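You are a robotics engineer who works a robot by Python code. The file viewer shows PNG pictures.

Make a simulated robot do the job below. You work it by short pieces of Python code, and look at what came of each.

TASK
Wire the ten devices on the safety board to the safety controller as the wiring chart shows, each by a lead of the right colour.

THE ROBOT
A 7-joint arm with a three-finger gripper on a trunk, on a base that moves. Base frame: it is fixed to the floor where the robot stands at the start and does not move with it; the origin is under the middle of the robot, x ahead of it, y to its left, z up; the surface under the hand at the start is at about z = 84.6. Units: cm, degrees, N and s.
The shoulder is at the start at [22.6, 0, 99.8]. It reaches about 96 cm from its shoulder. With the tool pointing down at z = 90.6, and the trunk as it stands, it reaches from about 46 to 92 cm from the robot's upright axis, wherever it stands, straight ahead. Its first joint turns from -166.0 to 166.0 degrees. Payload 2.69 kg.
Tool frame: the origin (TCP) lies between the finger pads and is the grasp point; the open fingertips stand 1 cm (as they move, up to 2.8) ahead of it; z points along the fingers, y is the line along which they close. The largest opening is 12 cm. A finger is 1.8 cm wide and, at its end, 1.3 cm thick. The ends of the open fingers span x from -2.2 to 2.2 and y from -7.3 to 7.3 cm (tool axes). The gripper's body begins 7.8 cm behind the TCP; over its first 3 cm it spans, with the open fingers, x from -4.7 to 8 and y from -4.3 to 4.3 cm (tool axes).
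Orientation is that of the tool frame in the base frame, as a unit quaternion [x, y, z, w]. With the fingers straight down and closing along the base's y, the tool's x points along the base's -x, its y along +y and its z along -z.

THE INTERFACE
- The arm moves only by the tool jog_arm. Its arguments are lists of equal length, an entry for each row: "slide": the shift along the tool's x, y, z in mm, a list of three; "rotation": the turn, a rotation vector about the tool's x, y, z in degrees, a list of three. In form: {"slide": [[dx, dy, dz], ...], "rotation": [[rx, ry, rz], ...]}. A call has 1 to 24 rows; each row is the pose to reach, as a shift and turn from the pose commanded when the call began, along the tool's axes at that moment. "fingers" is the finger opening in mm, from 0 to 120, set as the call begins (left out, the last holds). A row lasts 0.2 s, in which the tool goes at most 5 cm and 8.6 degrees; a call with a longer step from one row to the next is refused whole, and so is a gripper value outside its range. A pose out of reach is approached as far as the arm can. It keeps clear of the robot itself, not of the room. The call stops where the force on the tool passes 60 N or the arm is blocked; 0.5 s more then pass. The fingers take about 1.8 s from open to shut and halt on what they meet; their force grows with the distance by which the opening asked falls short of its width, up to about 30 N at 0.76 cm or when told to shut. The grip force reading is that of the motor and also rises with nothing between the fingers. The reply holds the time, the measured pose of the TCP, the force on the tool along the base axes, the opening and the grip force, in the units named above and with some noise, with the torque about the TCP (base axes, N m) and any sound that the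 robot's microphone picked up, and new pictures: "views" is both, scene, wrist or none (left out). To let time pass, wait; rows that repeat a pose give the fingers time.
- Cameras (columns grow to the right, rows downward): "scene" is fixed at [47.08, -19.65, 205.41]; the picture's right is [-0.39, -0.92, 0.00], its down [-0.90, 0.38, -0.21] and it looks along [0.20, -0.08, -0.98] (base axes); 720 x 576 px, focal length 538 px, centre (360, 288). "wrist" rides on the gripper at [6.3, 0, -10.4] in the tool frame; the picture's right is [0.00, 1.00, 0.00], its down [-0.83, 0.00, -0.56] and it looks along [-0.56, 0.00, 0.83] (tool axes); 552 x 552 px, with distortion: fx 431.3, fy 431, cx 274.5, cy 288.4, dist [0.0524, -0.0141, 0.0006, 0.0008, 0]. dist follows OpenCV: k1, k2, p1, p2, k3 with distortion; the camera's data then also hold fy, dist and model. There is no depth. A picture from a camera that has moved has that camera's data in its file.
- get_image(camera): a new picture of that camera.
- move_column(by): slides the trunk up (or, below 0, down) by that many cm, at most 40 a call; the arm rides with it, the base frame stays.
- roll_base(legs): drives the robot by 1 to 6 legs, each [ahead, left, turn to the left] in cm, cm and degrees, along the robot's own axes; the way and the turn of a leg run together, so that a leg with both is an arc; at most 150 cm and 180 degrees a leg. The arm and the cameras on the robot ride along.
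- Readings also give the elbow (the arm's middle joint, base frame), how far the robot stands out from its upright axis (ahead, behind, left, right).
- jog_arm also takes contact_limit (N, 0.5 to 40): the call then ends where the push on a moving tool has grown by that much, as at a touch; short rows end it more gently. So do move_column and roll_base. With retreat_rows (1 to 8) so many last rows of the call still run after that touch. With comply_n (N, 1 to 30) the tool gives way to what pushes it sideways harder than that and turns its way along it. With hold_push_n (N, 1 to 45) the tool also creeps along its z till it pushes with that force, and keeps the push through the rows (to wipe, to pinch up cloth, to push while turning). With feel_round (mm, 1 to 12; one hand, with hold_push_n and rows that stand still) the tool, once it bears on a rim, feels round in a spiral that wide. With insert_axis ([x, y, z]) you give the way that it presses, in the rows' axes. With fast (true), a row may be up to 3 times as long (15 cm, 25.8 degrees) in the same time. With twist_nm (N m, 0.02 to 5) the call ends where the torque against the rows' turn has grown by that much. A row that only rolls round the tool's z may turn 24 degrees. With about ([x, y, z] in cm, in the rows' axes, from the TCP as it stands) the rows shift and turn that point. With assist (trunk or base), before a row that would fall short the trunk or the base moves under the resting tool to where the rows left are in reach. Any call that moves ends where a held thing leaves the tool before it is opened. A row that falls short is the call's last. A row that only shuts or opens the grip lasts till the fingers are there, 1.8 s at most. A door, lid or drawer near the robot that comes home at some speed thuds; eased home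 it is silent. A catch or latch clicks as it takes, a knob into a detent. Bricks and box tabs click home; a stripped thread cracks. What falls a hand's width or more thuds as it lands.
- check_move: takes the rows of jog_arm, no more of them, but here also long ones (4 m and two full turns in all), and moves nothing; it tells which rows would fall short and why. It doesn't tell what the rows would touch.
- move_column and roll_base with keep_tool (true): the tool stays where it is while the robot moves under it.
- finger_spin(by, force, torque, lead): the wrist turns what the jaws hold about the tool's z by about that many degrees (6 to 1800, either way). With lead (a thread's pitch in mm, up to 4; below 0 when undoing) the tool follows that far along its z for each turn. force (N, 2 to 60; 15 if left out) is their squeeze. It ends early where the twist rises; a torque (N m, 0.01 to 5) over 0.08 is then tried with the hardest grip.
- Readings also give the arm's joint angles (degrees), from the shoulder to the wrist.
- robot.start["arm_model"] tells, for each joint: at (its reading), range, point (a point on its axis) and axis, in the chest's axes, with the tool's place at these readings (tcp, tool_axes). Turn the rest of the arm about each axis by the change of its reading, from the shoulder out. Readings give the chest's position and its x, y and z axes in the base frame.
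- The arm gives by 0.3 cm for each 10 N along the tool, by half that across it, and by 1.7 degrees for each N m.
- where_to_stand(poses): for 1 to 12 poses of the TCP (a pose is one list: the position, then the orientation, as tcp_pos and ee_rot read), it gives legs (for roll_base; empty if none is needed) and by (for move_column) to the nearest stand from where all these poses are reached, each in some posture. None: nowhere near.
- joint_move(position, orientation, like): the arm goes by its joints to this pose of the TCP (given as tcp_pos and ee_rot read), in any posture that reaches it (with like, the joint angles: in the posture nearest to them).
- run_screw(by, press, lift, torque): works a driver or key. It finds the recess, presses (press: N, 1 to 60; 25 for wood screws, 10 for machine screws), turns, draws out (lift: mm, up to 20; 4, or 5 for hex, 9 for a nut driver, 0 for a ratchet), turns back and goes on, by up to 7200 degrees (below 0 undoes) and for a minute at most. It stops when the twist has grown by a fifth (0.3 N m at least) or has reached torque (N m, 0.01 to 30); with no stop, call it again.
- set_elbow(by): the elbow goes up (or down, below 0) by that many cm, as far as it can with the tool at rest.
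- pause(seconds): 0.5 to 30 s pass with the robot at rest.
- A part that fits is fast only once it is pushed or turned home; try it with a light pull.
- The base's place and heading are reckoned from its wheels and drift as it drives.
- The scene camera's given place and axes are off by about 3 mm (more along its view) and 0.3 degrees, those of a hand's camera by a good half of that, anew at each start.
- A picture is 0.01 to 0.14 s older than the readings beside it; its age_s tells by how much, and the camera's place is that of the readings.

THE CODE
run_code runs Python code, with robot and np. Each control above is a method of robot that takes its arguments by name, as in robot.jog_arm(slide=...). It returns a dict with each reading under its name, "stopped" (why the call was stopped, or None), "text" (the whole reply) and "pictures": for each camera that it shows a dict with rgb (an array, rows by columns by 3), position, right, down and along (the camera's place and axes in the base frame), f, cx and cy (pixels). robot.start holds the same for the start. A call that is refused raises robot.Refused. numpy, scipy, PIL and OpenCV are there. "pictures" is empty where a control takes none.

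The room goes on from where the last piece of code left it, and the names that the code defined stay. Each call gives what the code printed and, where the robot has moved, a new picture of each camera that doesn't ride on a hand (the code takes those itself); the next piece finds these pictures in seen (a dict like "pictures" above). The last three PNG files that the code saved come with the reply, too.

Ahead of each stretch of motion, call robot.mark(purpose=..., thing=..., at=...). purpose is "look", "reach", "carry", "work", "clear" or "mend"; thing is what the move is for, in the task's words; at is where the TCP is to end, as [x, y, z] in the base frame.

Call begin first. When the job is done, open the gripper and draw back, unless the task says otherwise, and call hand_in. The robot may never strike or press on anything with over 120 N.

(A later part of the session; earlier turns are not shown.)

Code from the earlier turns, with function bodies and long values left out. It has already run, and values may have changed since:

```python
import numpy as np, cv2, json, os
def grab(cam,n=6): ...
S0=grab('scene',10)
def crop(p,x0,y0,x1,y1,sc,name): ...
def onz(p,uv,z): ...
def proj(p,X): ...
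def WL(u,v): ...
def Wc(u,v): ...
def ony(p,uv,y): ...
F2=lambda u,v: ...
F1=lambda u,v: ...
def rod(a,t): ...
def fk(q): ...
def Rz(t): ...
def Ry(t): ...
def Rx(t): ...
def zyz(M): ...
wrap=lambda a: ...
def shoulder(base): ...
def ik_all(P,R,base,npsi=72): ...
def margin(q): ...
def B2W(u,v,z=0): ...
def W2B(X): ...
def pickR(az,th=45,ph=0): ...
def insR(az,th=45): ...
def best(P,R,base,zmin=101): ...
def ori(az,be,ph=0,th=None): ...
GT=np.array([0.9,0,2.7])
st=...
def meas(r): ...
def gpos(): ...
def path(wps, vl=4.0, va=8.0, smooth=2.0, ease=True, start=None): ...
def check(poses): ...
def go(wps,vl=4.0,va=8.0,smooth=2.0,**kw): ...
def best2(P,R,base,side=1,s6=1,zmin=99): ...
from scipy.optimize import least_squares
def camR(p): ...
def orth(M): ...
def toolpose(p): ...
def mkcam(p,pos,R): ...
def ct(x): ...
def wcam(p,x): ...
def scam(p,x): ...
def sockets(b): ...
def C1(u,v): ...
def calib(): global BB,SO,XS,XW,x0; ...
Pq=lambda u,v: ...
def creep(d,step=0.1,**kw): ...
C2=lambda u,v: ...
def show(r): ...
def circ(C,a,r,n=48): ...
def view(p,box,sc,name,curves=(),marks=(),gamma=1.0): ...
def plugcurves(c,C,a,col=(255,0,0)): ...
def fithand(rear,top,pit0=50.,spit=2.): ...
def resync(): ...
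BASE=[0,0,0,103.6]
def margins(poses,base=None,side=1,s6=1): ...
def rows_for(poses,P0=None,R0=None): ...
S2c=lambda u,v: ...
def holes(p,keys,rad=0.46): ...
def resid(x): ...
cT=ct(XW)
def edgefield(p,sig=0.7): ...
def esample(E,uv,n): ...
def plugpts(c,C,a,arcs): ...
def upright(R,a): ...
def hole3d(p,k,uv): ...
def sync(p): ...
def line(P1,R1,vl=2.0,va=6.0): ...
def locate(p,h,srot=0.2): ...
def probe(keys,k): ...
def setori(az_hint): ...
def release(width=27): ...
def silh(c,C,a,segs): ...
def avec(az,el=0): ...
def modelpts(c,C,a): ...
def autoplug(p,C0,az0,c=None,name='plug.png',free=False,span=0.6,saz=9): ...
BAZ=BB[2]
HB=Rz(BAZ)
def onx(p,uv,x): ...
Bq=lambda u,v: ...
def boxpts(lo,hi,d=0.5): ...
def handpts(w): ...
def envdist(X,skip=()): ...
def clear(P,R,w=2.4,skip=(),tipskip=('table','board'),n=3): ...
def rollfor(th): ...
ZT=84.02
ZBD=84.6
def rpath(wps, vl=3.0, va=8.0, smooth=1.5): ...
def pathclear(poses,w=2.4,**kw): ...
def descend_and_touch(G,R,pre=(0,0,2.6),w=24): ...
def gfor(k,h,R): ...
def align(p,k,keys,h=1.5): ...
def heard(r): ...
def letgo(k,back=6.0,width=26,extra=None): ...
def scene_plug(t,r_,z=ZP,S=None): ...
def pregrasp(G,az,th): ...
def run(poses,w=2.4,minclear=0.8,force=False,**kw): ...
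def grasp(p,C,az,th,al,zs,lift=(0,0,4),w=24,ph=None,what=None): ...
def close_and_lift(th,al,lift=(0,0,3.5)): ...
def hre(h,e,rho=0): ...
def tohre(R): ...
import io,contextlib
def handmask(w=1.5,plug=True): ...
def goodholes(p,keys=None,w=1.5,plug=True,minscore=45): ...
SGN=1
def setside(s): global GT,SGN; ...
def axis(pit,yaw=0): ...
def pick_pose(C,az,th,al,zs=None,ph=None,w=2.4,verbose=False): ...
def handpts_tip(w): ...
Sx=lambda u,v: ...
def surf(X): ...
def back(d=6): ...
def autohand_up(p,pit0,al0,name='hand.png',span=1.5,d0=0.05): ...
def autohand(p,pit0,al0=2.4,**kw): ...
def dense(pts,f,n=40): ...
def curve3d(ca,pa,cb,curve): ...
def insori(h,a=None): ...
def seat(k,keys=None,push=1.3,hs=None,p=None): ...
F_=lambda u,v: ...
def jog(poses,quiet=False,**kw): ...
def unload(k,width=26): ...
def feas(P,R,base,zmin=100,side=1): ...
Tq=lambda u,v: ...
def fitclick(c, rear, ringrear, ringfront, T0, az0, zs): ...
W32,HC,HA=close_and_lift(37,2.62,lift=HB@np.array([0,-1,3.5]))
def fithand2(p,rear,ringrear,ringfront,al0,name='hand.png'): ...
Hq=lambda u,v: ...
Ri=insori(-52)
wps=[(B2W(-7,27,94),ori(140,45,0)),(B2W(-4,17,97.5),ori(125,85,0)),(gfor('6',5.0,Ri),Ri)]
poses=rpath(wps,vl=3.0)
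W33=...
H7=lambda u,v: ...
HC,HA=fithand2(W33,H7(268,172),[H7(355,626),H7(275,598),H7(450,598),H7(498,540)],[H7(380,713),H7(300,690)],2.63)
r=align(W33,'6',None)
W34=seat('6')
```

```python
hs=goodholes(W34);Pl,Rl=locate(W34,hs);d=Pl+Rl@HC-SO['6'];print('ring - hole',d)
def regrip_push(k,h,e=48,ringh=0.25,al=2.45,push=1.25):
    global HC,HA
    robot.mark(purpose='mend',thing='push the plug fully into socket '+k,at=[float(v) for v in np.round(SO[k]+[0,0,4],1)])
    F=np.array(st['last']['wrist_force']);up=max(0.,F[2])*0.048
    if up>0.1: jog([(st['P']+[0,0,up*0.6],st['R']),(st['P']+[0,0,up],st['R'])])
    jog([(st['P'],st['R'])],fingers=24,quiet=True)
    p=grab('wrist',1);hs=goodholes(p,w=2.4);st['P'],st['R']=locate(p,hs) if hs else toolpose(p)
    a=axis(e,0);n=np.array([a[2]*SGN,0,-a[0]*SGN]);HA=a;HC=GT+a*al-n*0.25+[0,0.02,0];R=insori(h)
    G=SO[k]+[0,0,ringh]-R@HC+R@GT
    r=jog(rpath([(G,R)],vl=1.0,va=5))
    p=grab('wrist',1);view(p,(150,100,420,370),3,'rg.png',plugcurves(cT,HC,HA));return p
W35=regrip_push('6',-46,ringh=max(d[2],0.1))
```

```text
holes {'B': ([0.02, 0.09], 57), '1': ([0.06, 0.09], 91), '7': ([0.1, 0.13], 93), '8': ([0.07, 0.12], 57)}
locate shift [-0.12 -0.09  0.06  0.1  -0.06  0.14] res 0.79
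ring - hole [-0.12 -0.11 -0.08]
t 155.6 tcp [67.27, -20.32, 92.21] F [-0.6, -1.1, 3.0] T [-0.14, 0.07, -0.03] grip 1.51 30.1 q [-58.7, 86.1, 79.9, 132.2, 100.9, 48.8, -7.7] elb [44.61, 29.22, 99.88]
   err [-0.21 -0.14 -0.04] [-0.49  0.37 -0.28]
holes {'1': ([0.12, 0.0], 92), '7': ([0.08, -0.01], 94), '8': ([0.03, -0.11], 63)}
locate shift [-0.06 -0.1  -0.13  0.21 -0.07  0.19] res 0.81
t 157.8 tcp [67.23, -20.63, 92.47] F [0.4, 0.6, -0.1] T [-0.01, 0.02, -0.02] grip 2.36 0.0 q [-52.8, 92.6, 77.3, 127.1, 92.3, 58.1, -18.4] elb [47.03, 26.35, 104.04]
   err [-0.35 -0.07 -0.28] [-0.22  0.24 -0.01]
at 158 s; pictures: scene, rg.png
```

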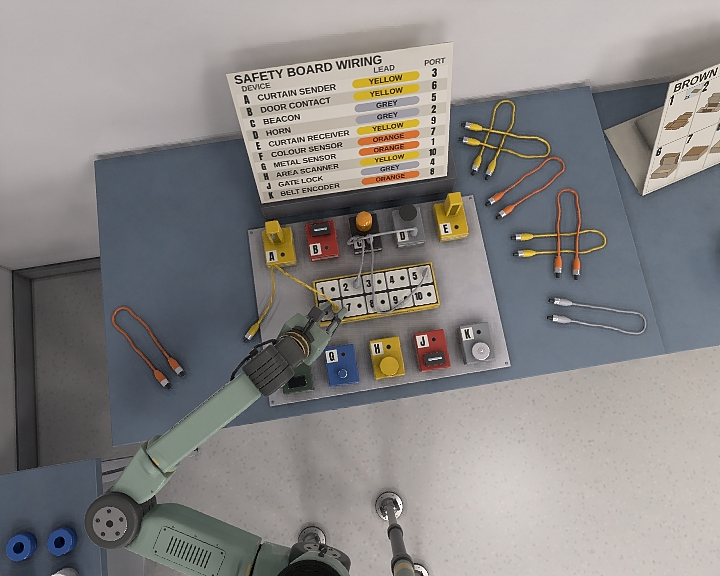

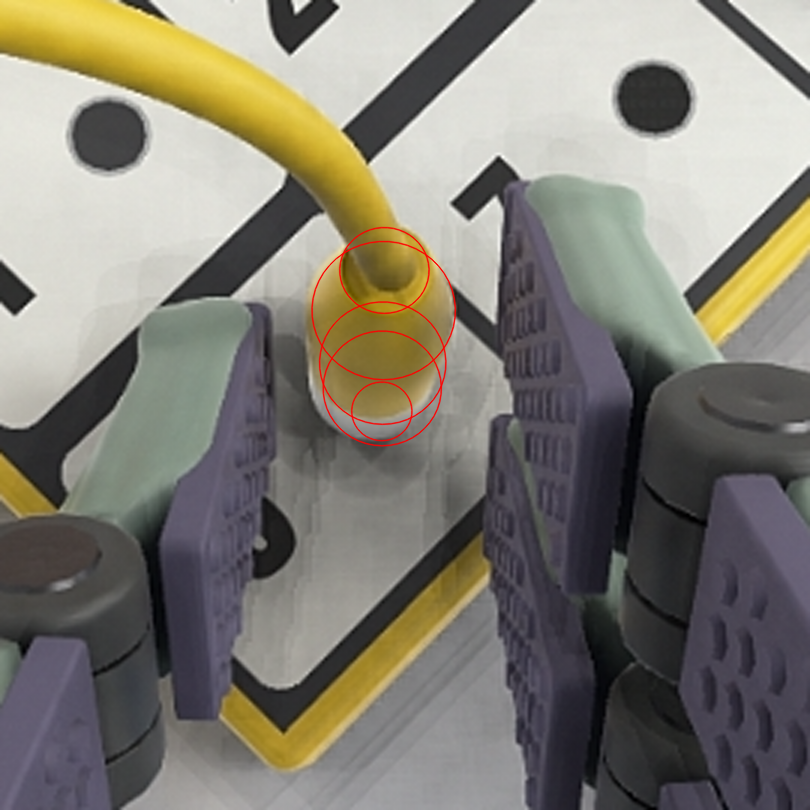

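```python
hs=goodholes(W35,['1','7'],w=2.4,plug=False);Pl,Rl=locate(W35,hs);g=Pl+Rl@GT-SO['6'];print('grip point',g)
st['P'],st['R']=Pl,Rl
if abs(g[2]-2.72)>0.08: r=jog([(Pl+[0,0,2.72-g[2]]-0.08*Rl[:,1],Rl)])
r=jog([(st['P'],st['R'])],fingers=0)
robot.mark(purpose='work',thing='push the plug into socket 6',at=[float(v) for v in np.round(st['P']-[0,0,.3],1)])
r=creep([0,0,-1.5],step=0.16,contact_limit=27)
W36=grab('wrist',1);view(W36,(150,100,420,370),3,'rg.png');hs=goodholes(W36,['1','7']);Pl,Rl=locate(W36,hs);print('grip point',Pl+Rl@GT-SO['6']);autohand(W36,48,2.5,span=4)
```

```text
holes {'1': ([0.06, 0.03], 92), '7': ([0.06, 0.06], 108)}
locate shift [-0.07 -0.03  0.03 -0.03  0.03  0.08] res 0.17
grip point [-0.03 -0.22  2.45]
t 158.5 tcp [67.39, -20.65, 92.7] F [0.6, 0.6, 0.5] T [-0.02, 0.01, -0.03] grip 2.36 0.0 q [-52.8, 92.7, 77.0, 126.8, 91.8, 58.2, -18.0] elb [46.92, 26.91, 104.04]
   err [-0.09 -0.12 -0.22] [ 0.04 -0.09  0.02]
t 159.2 tcp [67.39, -20.65, 92.71] F [0.0, 0.4, 0.6] T [-0.04, 0.0, 0.03] grip 1.52 30.0 q [-52.8, 92.7, 77.0, 126.8, 91.9, 58.2, -18.1] elb [46.92, 26.91, 104.04]
   extra {'mean force': [0.1, -0.07, 0.08]} 
   err [-0.09 -0.12 -0.21] [ 0.04 -0.09  0.02]
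t 161.7 tcp [67.42, -20.56, 92.47] F [0.3, 0.1, 23.5] T [-0.43, -0.28, 0.03] grip 1.48 29.7 q [-53.5, 91.6, 77.8, 127.7, 93.8, 56.6, -18.1] elb [46.69, 26.85, 103.47]
   extra {'heard': 'snap'} 
   err [-0.06 -0.03  1.05] [-1.28 -1.22 -0.11]
holes {'1': ([0.02, 0.11], 95), '7': ([0.04, 0.15], 111)}
locate shift [-0.06 -0.09  0.09 -0.04  0.03  0.07] res 0.17
grip point [ 0.12 -0.16  2.47]
in hand: pitch 48.5 yaw -0.1 along 2.53 depth 0.29 y 0.03 score 6.72 [-1.    0.02  4.4 ]
at 162 s; pictures: scene, rg.png, hand.png
```

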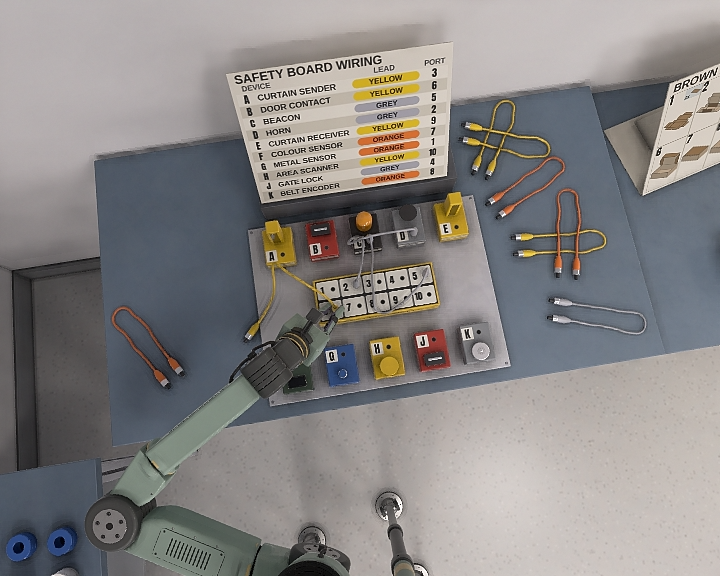

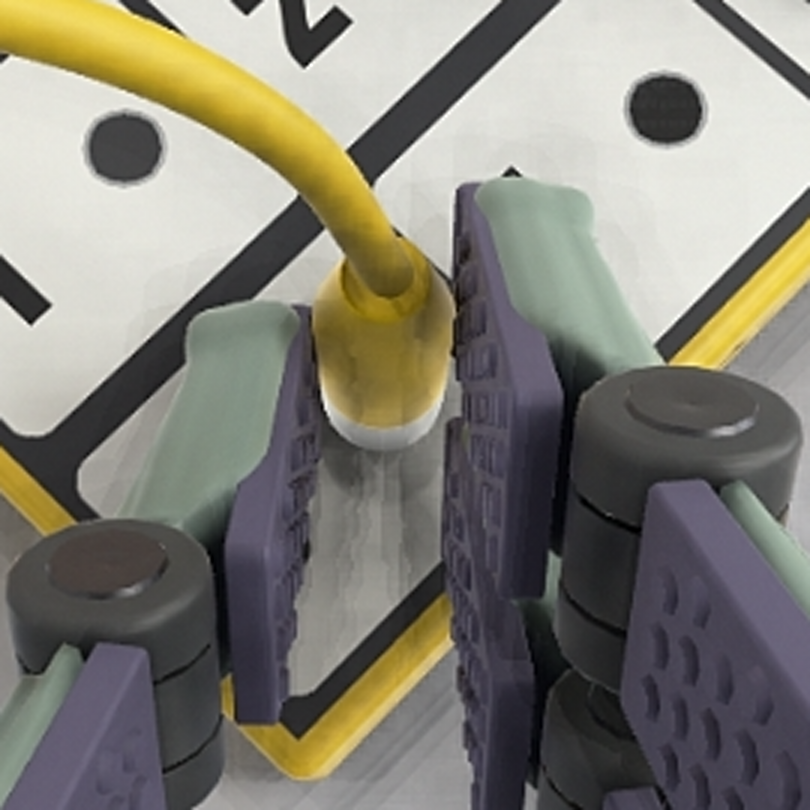

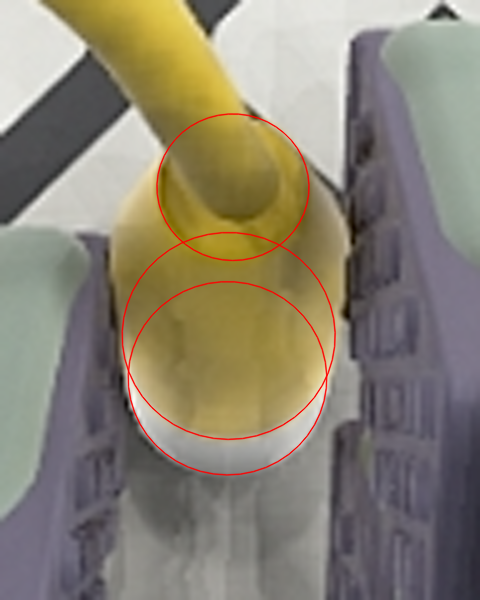

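```python
unload('6')
S3=grab('scene',4);fs=view(S3,(220,250,340,370),8,'s.png')
```

```text
t 162.2 tcp [67.34, -20.46, 92.46] F [1.1, -1.1, 1.6] T [-0.1, -0.08, -0.01] grip 1.48 29.8 q [-53.0, 92.3, 77.3, 127.1, 92.5, 57.6, -18.0] elb [46.91, 26.67, 104.05]
   err [-0.14  0.07 -0.14] [-0.35 -0.33 -0.09]
at 163 s; pictures: scene, s.png
```

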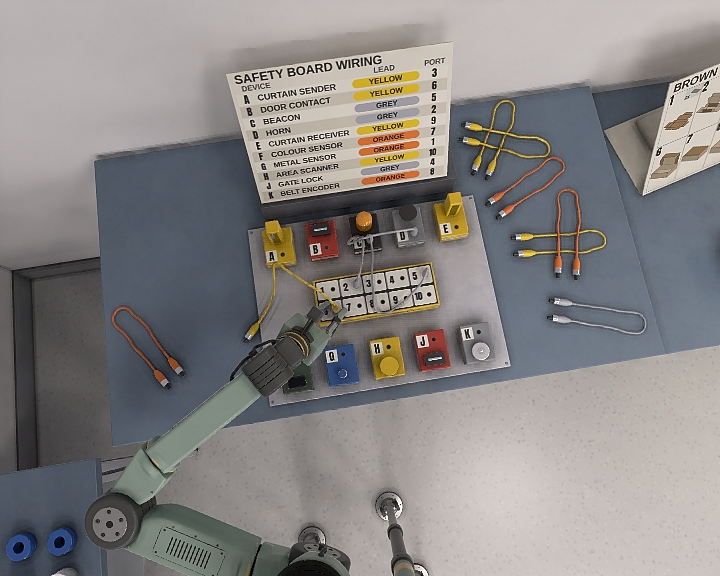

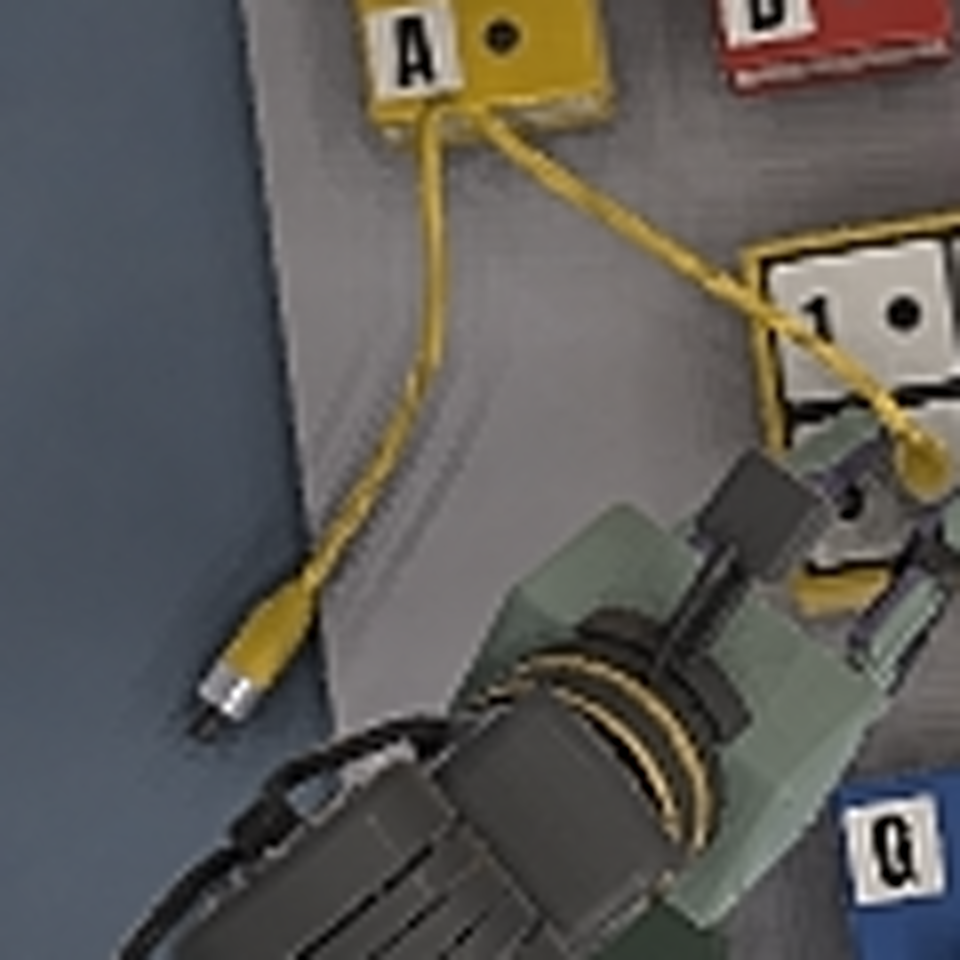

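```python
C_,az=scene_plug(fs(196,736),fs(308,582));print(W2B(C_),az-BAZ)
sc=scam(S0,XS);print('edge',W2B(onz(sc,fs(305,520),ZBD)),W2B(onz(sc,fs(240,0),ZBD)))
def options(C_,az,ths=(36,40,44,48),base=None):
    s0=SGN
    for sg in (1,-1):
        setside(sg)
        for th in ths:
            al=max(2.45,3.1*np.cos(np.radians(th))+.27)
            print(sg,th,end=' ');buf=io.StringIO()
            with contextlib.redirect_stdout(buf): G,R=pick_pose(C_,az,th,al,verbose=True)
            m,q,E=best2(G-R@GT,R,base or BASE);print(buf.getvalue().strip(),clear(G-R@GT,R,n=2),'m',int(m),None if q is None else np.round(q))
    setside(s0)
options(C_,az)
```

```text
[-4.67 30.7  84.76] 136.45503056797824
edge [ 0.07 27.81 84.6 ] [15.66 27.81 84.6 ]
1 36 roll 20.0 depth -0.06 [(2.01, 'cam', 'A'), (2.99, 'links', 'table')] m 7 [ -8. 115. 139.  61.  41. 108.  34.]
1 40 roll 19.0 depth -0.02 [(1.2, 'cam', 'A'), (2.24, 'wrist', 'Atop')] m 4 [ -7. 114. 139.  59.  44. 111.  33.]
1 44 roll 20.0 depth -0.05 [(0.26, 'cam', 'A'), (0.93, 'wrist', 'Atop')] m 1 [ -3. 113. 144.  56.  43. 114.  36.]
1 48 roll 21.0 depth -0.07 [(-0.61, 'cam', 'A'), (-0.43, 'wrist', 'Atop')] m -1 None
-1 36 roll 3.0 depth 0.10 [(2.86, 'links', 'board'), (3.44, 'links', 'table')] m 1 [ -13.  120.  128.   80.   58.   99. -171.]
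-1 40 roll 4.0 depth 0.04 [(2.67, 'links', 'board'), (3.25, 'links', 'table')] m 2 [  -9.  121.  134.   77.   56.  101. -170.]
-1 44 roll 10.0 depth 0.06 [(2.47, 'links', 'board'), (3.05, 'links', 'table')] m -1 None
-1 48 roll 11.0 depth 0.02 [(2.24, 'links', 'board'), (2.82, 'links', 'table')] m -1 None
at 163 s; pictures: none, as the robot has not moved
```

```python
def surf(X):
    B=W2B(X);on=(B[...,1]>-26.45)&(B[...,1]<27.85)&(np.abs(B[...,0])<20.6);return np.where(on,ZBD,ZT)
setside(1);th=38
for dv in (0,0.5,1,1.5,2):
    print(dv,end=' ');G,R=pick_pose(C_+HB@[0,dv,0],az,th,2.68,ph=19,w=2.1,verbose=True)
G,R=pick_pose(C_,az,th,2.68,ph=19,w=2.3)
Rv=pick_pose(C_,az,30,2.6,ZT,ph=12)[1]
poses=rpath([back(6),(B2W(-5,22,98),ori(122,55,0)),(G+[0,0,6]-2*avec(az),Rv)],vl=3.5)
robot.mark(purpose='reach',thing='yellow lead, second plug (for door contact B)',at=[float(v) for v in np.round(G-R@GT,1)])
r=run(poses,w=2.6,minclear=0.1,fingers=26)
if r:
    W37=grab('wrist',1);crop(W37,0,0,552,552,2,'w.png');Cb,azb=autoplug(W37,C_,az,free=True)
```

```text
0 roll 19 depth -0.25
0.5 roll 19 depth -0.16
1 roll 19 depth 0.01
1.5 roll 19 depth 0.06
2 roll 19 depth 0.06
13 rows; clear (0.83, 'tips', 'plug6', 0) margins [18, 18, 20, 25, 26, 21, 17, 14, 11, 8, 6, 5, 4]
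every row is in reach
t 166.4 tcp [74.49, -6.01, 93.58] F [0.3, 0.1, 0.9] T [-0.06, -0.01, 0.01] grip 2.6 0.1 q [-18.3, 114.6, 110.9, 65.0, 57.0, 115.6, 19.7] elb [55.3, 7.26, 115.57]
   err [-0.2  -0.1  -0.18] [0.27 0.2  0.35]
free fit [ 0.04  0.03  0.05  0.75 -0.02] score 8.40
plug ring front [71.26 -1.85 84.76] [-4.71 30.69 84.76] az 122.8 shift [0.02 0.03 0.06] score 8.37
at 166 s; pictures: scene, w.png, plug.png
```

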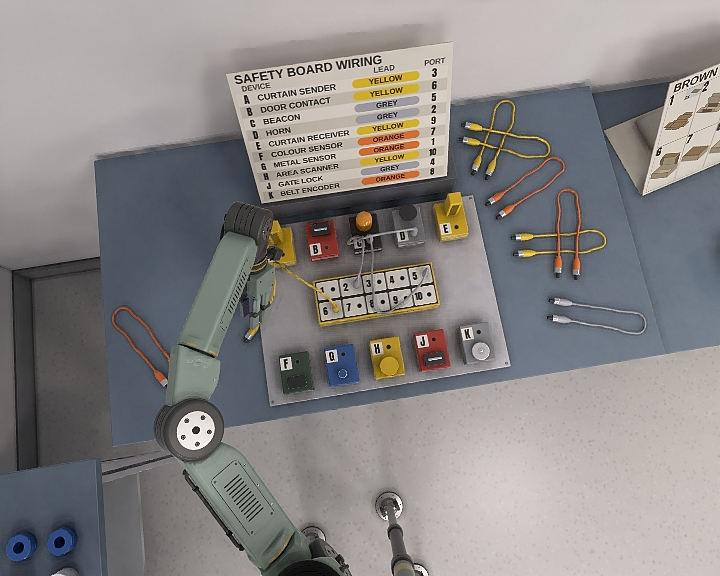

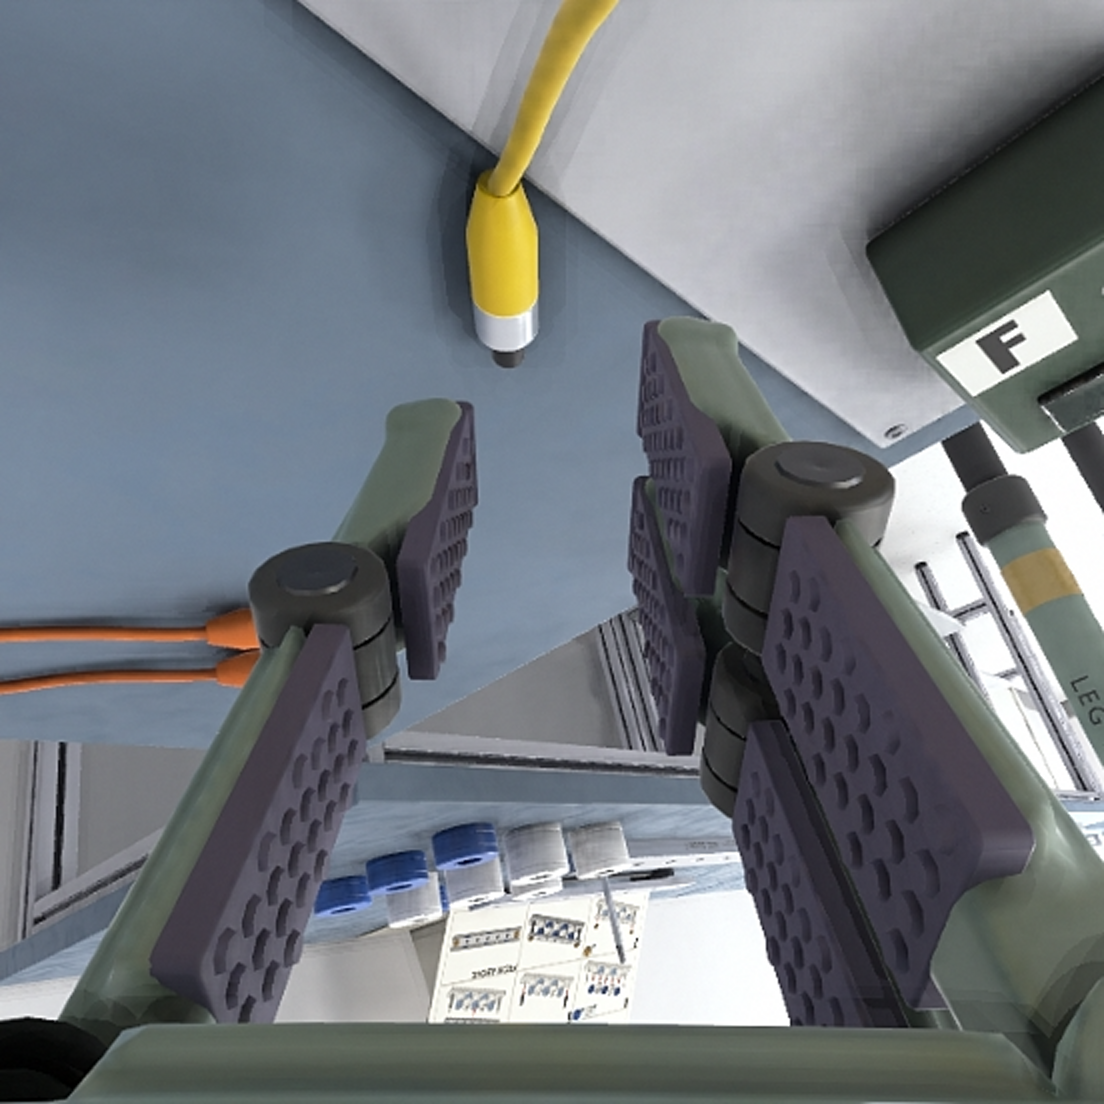

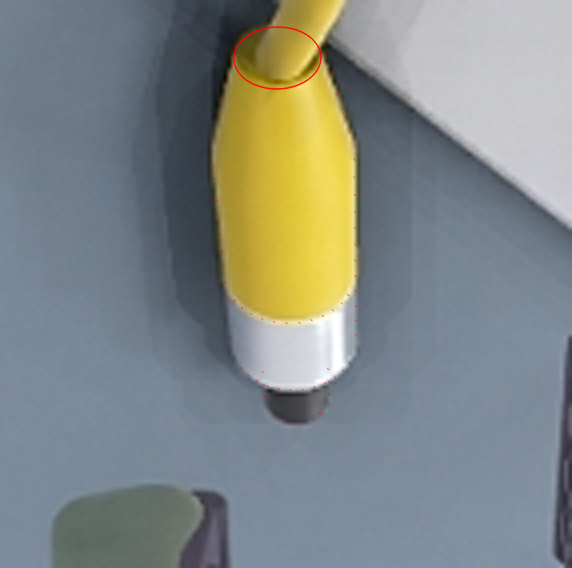

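```python
def touchdown(p,C,az,th,al,zs=None,w=23,ph=None):
    sync(p);G,R=pick_pose(C,az,th,al,zs,ph=ph,w=w/10,verbose=True)
    q=descend_and_touch(G,R,pre=np.array([0,0,2.4])-0.3*avec(az),w=w)
    if q is None: return None
    view(q,(170,100,390,320),3,'touch.png',plugcurves(wcam(q,XW),C,avec(az)))
    return q
q=touchdown(W37,Cb,azb,38,2.68,ph=19,w=22)
if q is not None: C3,az3=autoplug(q,Cb,azb,span=0.3,saz=6,free=True)
```

```text
roll 19 depth -0.25
clear (2.19, 'cam', 'A', 4) margin 4
every row is in reach
t 167.8 tcp [73.89, -4.39, 87.88] F [-0.2, 0.6, -0.4] T [-0.01, -0.03, -0.01] grip 2.18 0.1 q [-12.7, 112.3, 125.8, 61.1, 51.2, 115.1, 28.5] elb [56.45, 4.76, 113.81]
   err [-0.14 -0.01 -0.04] [0.13 0.11 0.05]
t 169.6 tcp [73.85, -4.39, 87.56] F [-0.2, 0.7, 1.6] T [0.0, -0.01, 0.02] grip 2.18 0.1 q [-12.6, 111.9, 125.8, 61.0, 51.4, 114.9, 28.4] elb [56.53, 4.75, 113.51]
   extra {'stopped in row 7': "the force on the tool changed by as much as was asked; the commanded pose now lies on the row's line, as far along as the tool got"} 
   err [-0.18 -0.01  0.44] [0.13 0.11 0.05]
grip point - plan [0.13 0.09 0.06] [0.   0.   0.05]
free fit [-0.15  0.39  4.99 -1.41 -0.02] score 3.46
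plug ring front [70.92 -2.27 84.76] [-4.94 30.2  84.76] az 127.7 shift [-0.16  0.38  4.91] score 3.37
at 170 s; pictures: scene, touch.png, plug.png
```

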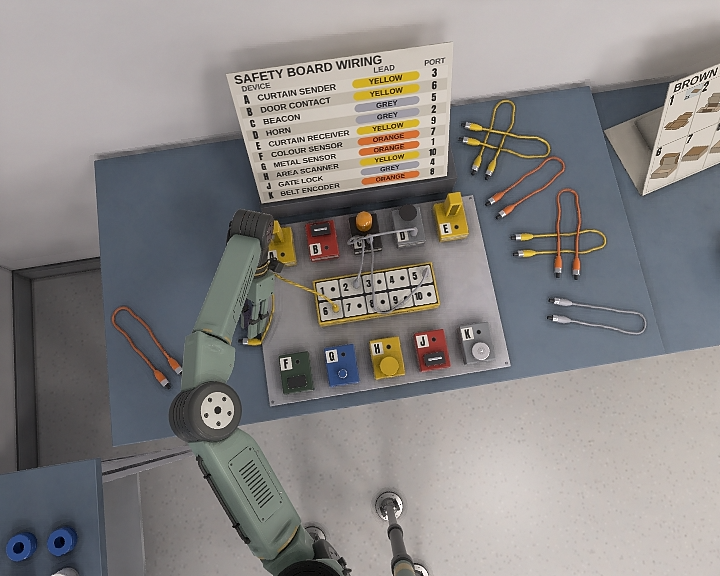

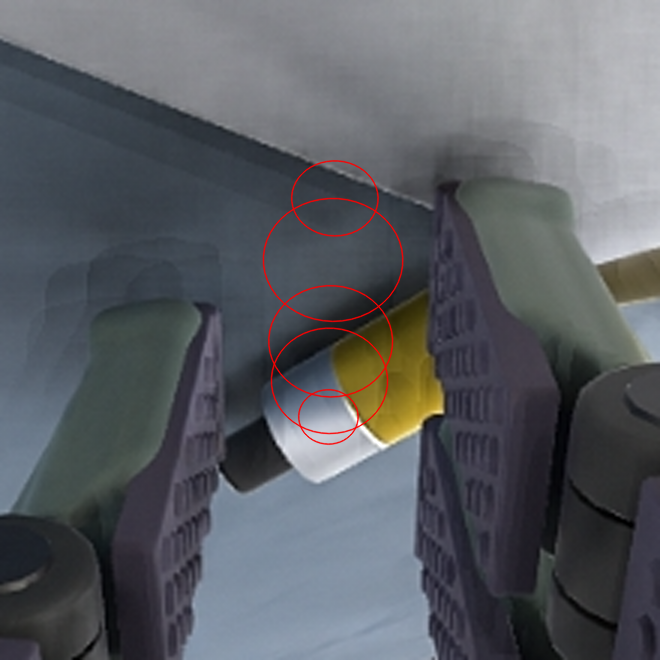

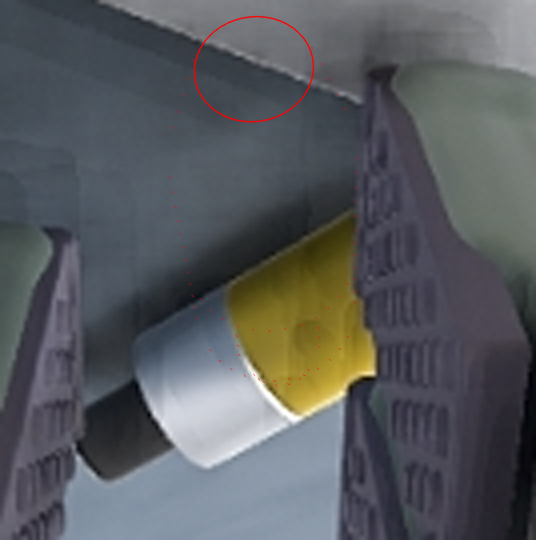

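```python
S3=grab('scene',4);fs=view(S3,(220,240,350,370),8,'s.png');crop(q,0,0,552,552,2,'w.png')
```

```text
at 170 s; pictures: s.png, w.png
```

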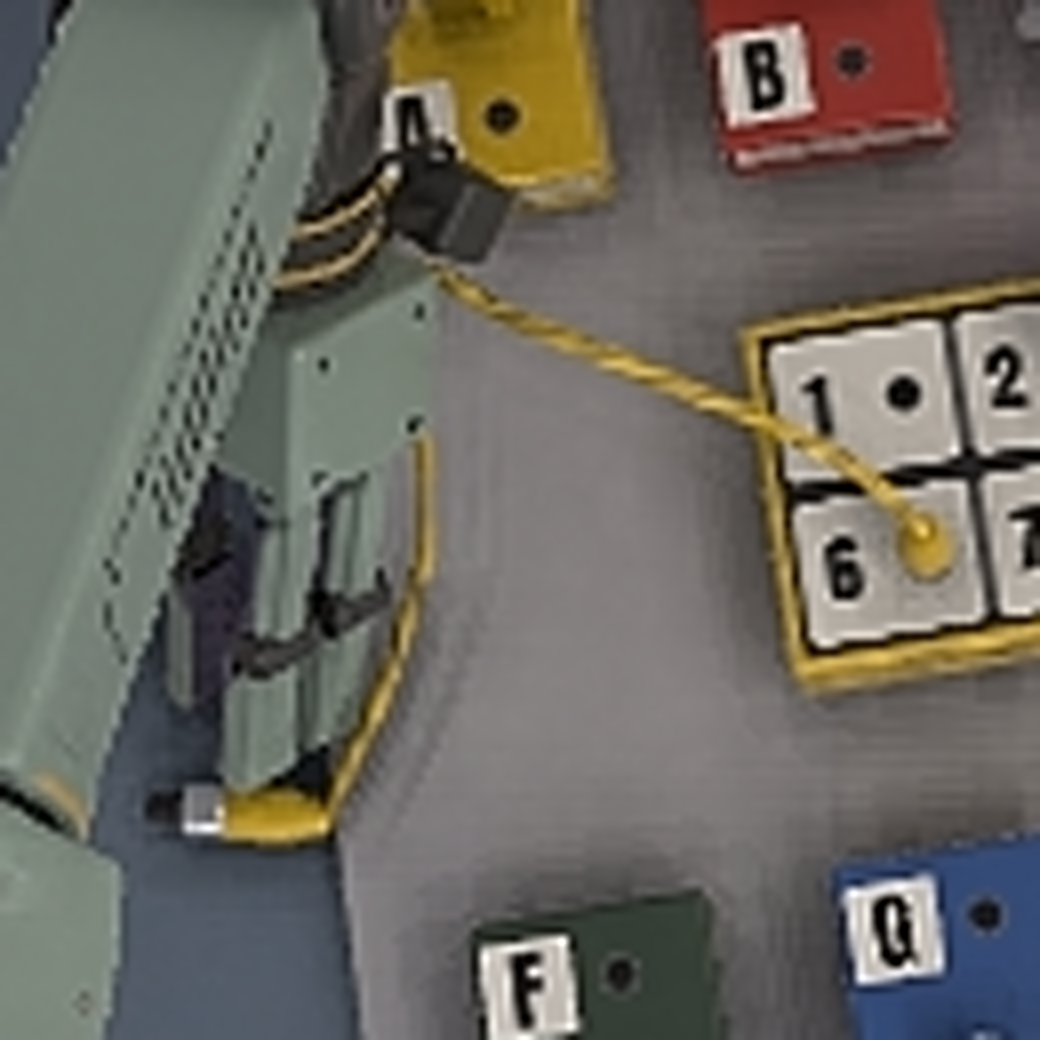

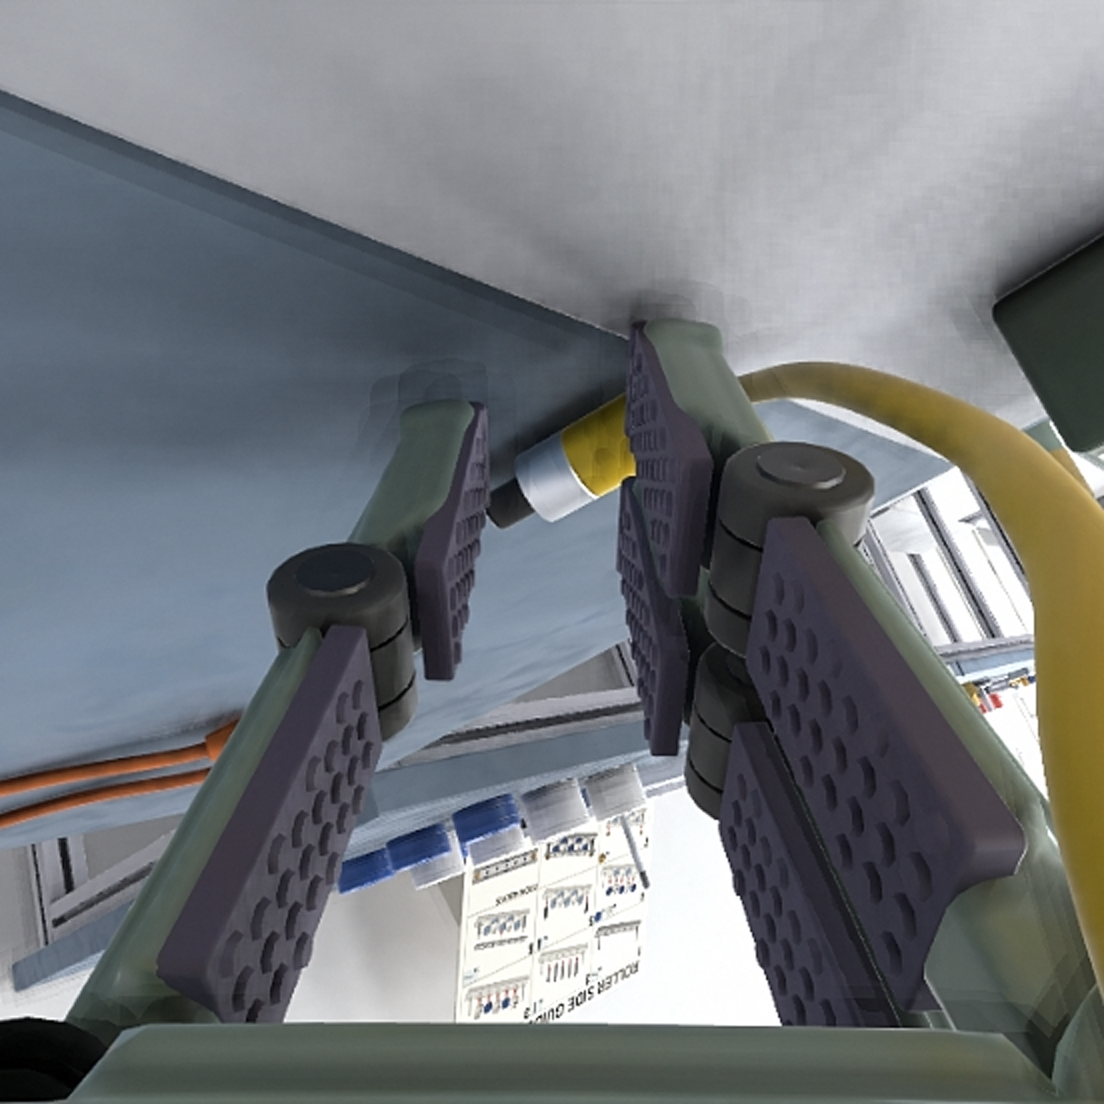

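```python
robot.mark(purpose='mend',thing='yellow lead, second plug: come in clear of its cable',at=[float(v) for v in np.round(st['P']-6*st['R'][:,2],1)])
Rv=ori(118,28,10)
poses=rpath([back(4),(gpos()-5*st['R'][:,2]+[0,0,2.5],Rv)],vl=2.5)
r=run(poses,w=2.2)
W38=grab('wrist',1);crop(W38,0,0,552,552,2,'w.png');S3=grab('scene',2);fs=view(S3,(220,240,350,370),8,'s.png')
```

```text
6 rows; clear (2.13, 'cam', 'Atop', 2) margins [4, 3, 5, 6, 6, 7]
every row is in reach
t 171.2 tcp [75.72, -5.97, 94.07] F [0.1, -0.5, -0.1] T [-0.01, 0.03, 0.04] grip 2.18 0.0 q [-21.7, 120.7, 112.9, 71.8, 55.2, 104.2, 27.9] elb [53.09, 8.61, 119.13]
   err [-0.27 -0.05 -0.05] [ 0.08  0.1  -0.03]
at 171 s; pictures: scene, w.png, s.png
```

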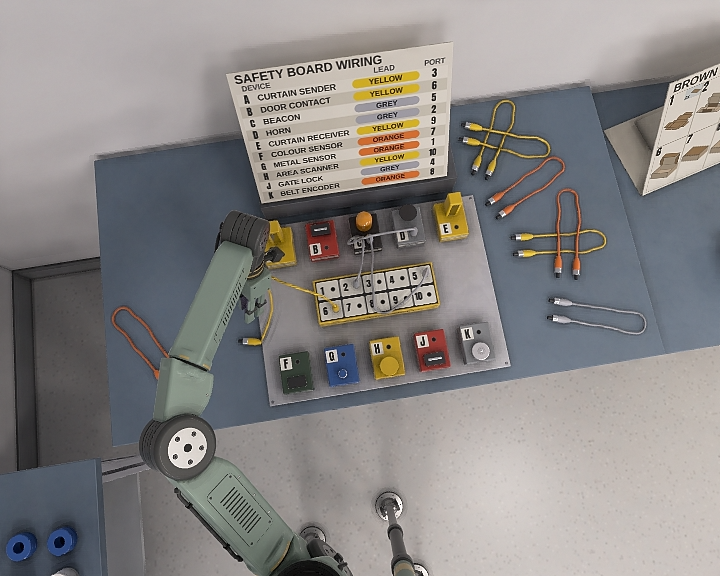

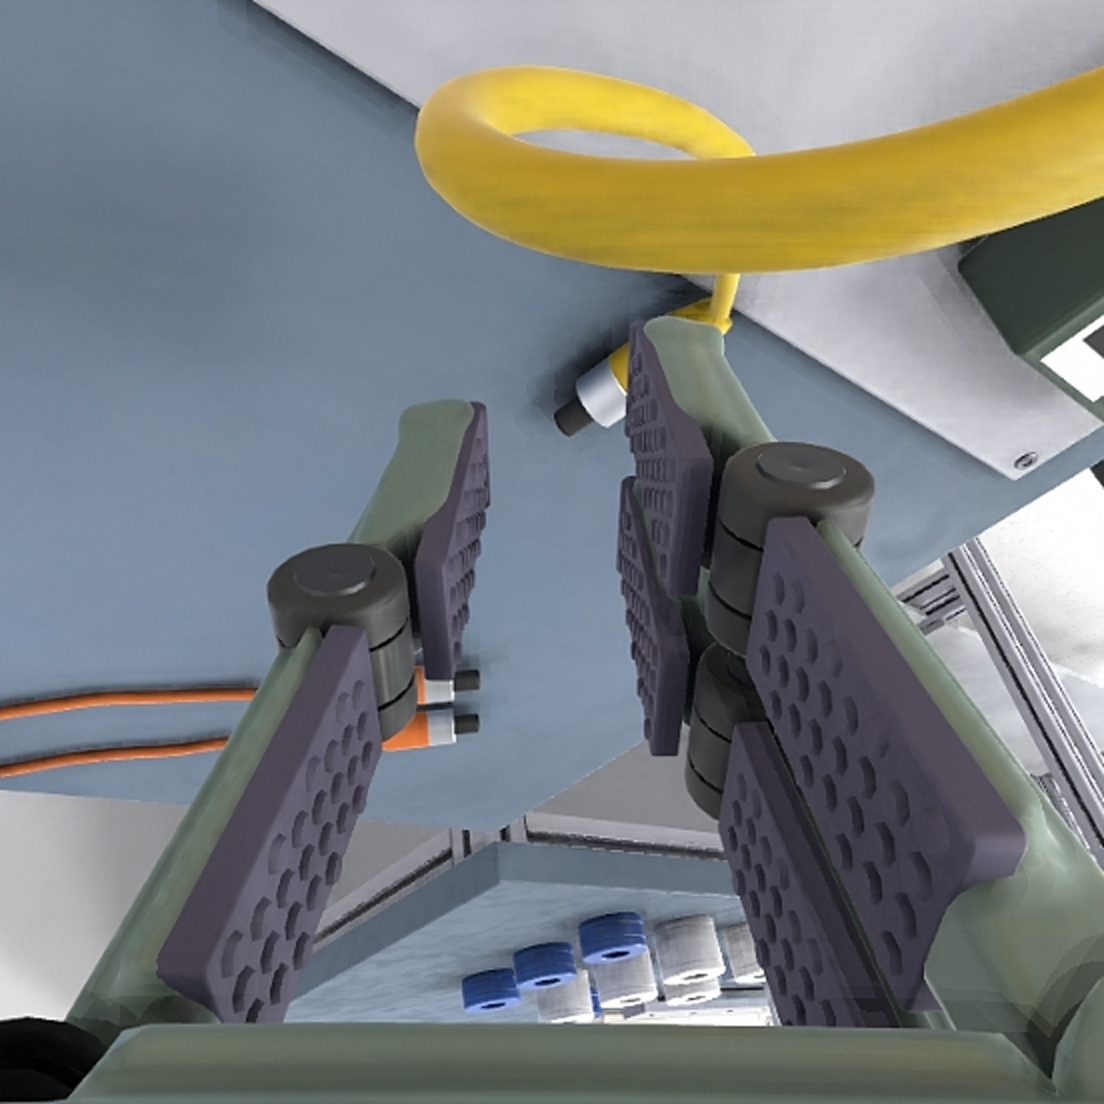

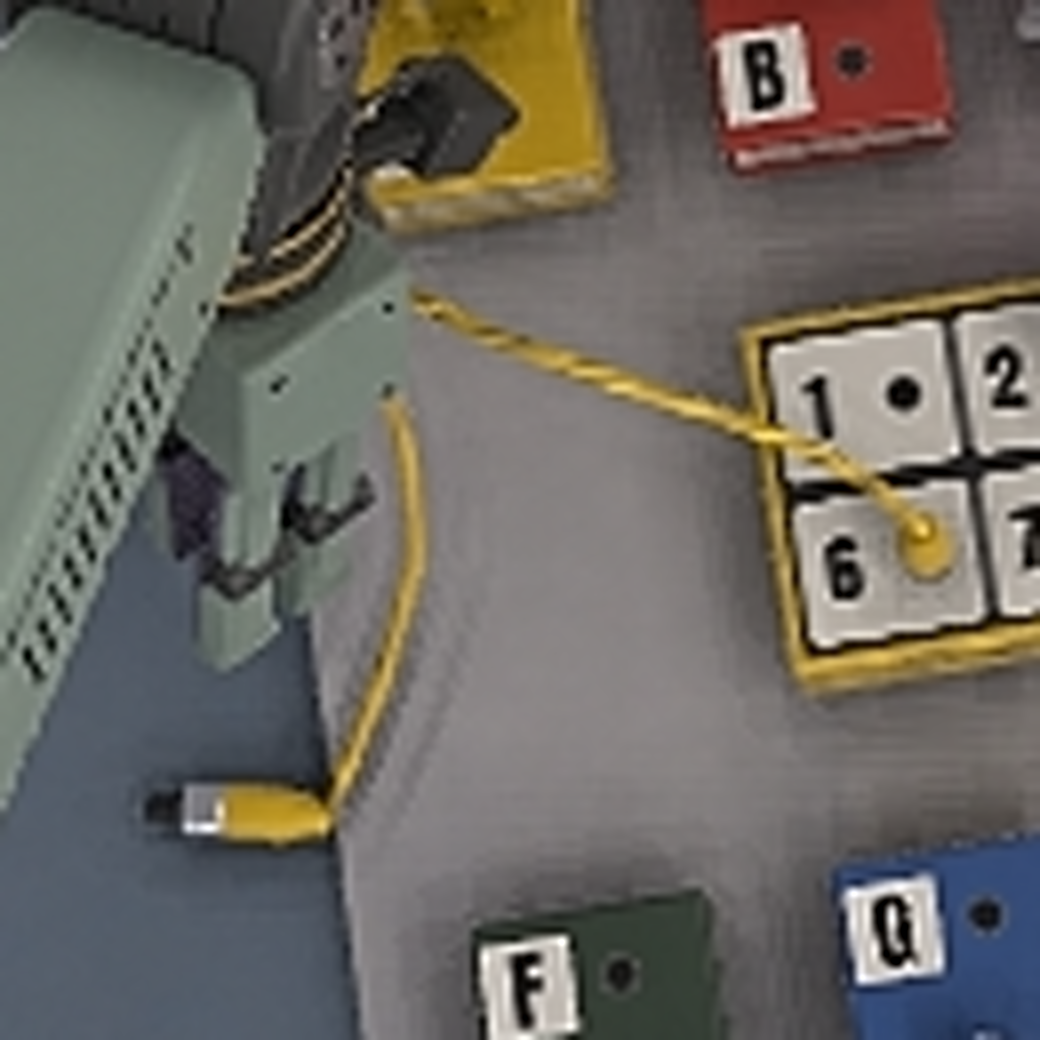

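```python
C_,az=scene_plug(fs(143,806),fs(332,819));print(W2B(C_),az-BAZ)
c=wcam(W38,XW);print('edge',[W2B(onz(c,Wc(*uv),ZBD)) for uv in ((252,0),(740,312),(1016,478))])
options(C_,az)
Ri=hre(-45,40);print('B',[(h,feas(SO['B']+[0,0,4]-hre(h,40)@GT,hre(h,40),BASE),clear(SO['B']+[0,0,2.6]-hre(h,40)@GT,hre(h,40),2.6,tipskip=('B',),n=1)) for h in (-90,-60,-45,-30,0)])
```

```text
[-5.34 31.75 84.76] 76.73397390275872
edge [array([ 5.46, 27.61, 84.6 ]), array([-6.77, 27.6 , 84.6 ]), array([-20.39,  27.48,  84.6 ])]
1 36 roll 13.0 depth 0.24 [(1.89, 'links', 'F'), (2.03, 'cam', 'ctl')] m 10 [-29. 114. 105. 107.  88. 103.  48.]
1 40 roll 14.0 depth 0.19 [(1.57, 'cam', 'ctl'), (1.67, 'links', 'F')] m 7 [-27. 112. 106. 107.  90. 107.  47.]
1 44 roll 15.0 depth 0.14 [(1.36, 'cam', 'G'), (1.44, 'cam', 'F')] m 8 [-24. 115. 110. 107.  90. 107.  47.]
1 48 roll 16.0 depth 0.10 [(0.32, 'cam', 'G'), (1.16, 'links', 'F')] m 7 [-20. 117. 114. 107.  90. 106.  46.]
-1 36 roll 23.0 depth -0.15 [(0.93, 'palm', 'Ftop'), (1.74, 'box', 'F')] m 13 [ -46.  106.   94.  133.  117.   99. -158.]
-1 40 roll 19.0 depth -0.02 [(1.23, 'palm', 'Ftop'), (1.24, 'box', 'F')] m 13 [ -41.  109.   98.  130.  114.  101. -158.]
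-1 44 roll 18.0 depth 0.03 [(0.59, 'box', 'F'), (1.16, 'palm', 'Ftop')] m 10 [ -37.  111.  101.  129.  113.  102. -161.]
-1 48 roll 17.0 depth 0.05 [(-0.06, 'box', 'F'), (0.7, 'palm', 'F')] m 8 [ -33.  114.  105.  128.  111.  103. -163.]
B [(-90, 34, [(-0.64, 'palm', 'Atop')]), (-60, 39, [(1.2, 'tips', 'Btop')]), (-45, 40, [(1.65, 'tips', 'Btop')]), (-30, 36, [(2.12, 'tips', 'Btop')]), (0, 30, [(1.36, 'box', 'plug6')])]
at 171 s; pictures: none, as the robot has not moved
```

```python
def surf(X):
    B=W2B(X);on=(B[...,1]>-26.45)&(B[...,1]<27.7)&(np.abs(B[...,0])<20.6);return np.where(on,ZBD,ZT)
th=42;G,R=pick_pose(C_,az,th,2.56);sync(W38)
Rv=pick_pose(C_,az,34,2.6,ZT,ph=12)[1]
poses=rpath([(B2W(-4,28.5,94),ori(90,30,10)),(G+[0,0,6]-2*avec(az),Rv)],vl=3)
robot.mark(purpose='reach',thing='yellow lead, second plug (for door contact B)',at=[float(v) for v in np.round(G-R@GT,1)])
r=run(poses,w=2.2)
if r:
    W39=grab('wrist',1);crop(W39,0,0,552,552,1.5,'w.png');Cb,azb=autoplug(W39,C_,az,free=True)
```

```text
9 rows; clear (3.89, 'tips', 'F', 8) margins [6, 7, 6, 6, 6, 6, 7, 6, 5]
every row is in reach
t 173.5 tcp [68.75, -5.54, 93.17] F [0.3, -0.2, -1.0] T [0.02, -0.03, -0.07] grip 2.18 0.1 q [-30.7, 120.4, 97.8, 106.7, 80.3, 106.3, 51.0] elb [51.17, 12.88, 119.71]
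   err [-0.2   0.11 -0.1 ] [ 0.1  -0.27 -0.46]
free fit [-0.28 -0.16  0.88  1.03 -0.02] score 8.17
plug ring front [70.89 -0.99 84.76] [-5.27 31.44 84.76] az 64.0 shift [-0.29 -0.17  0.96] score 8.07
at 173 s; pictures: scene, w.png, plug.png
```

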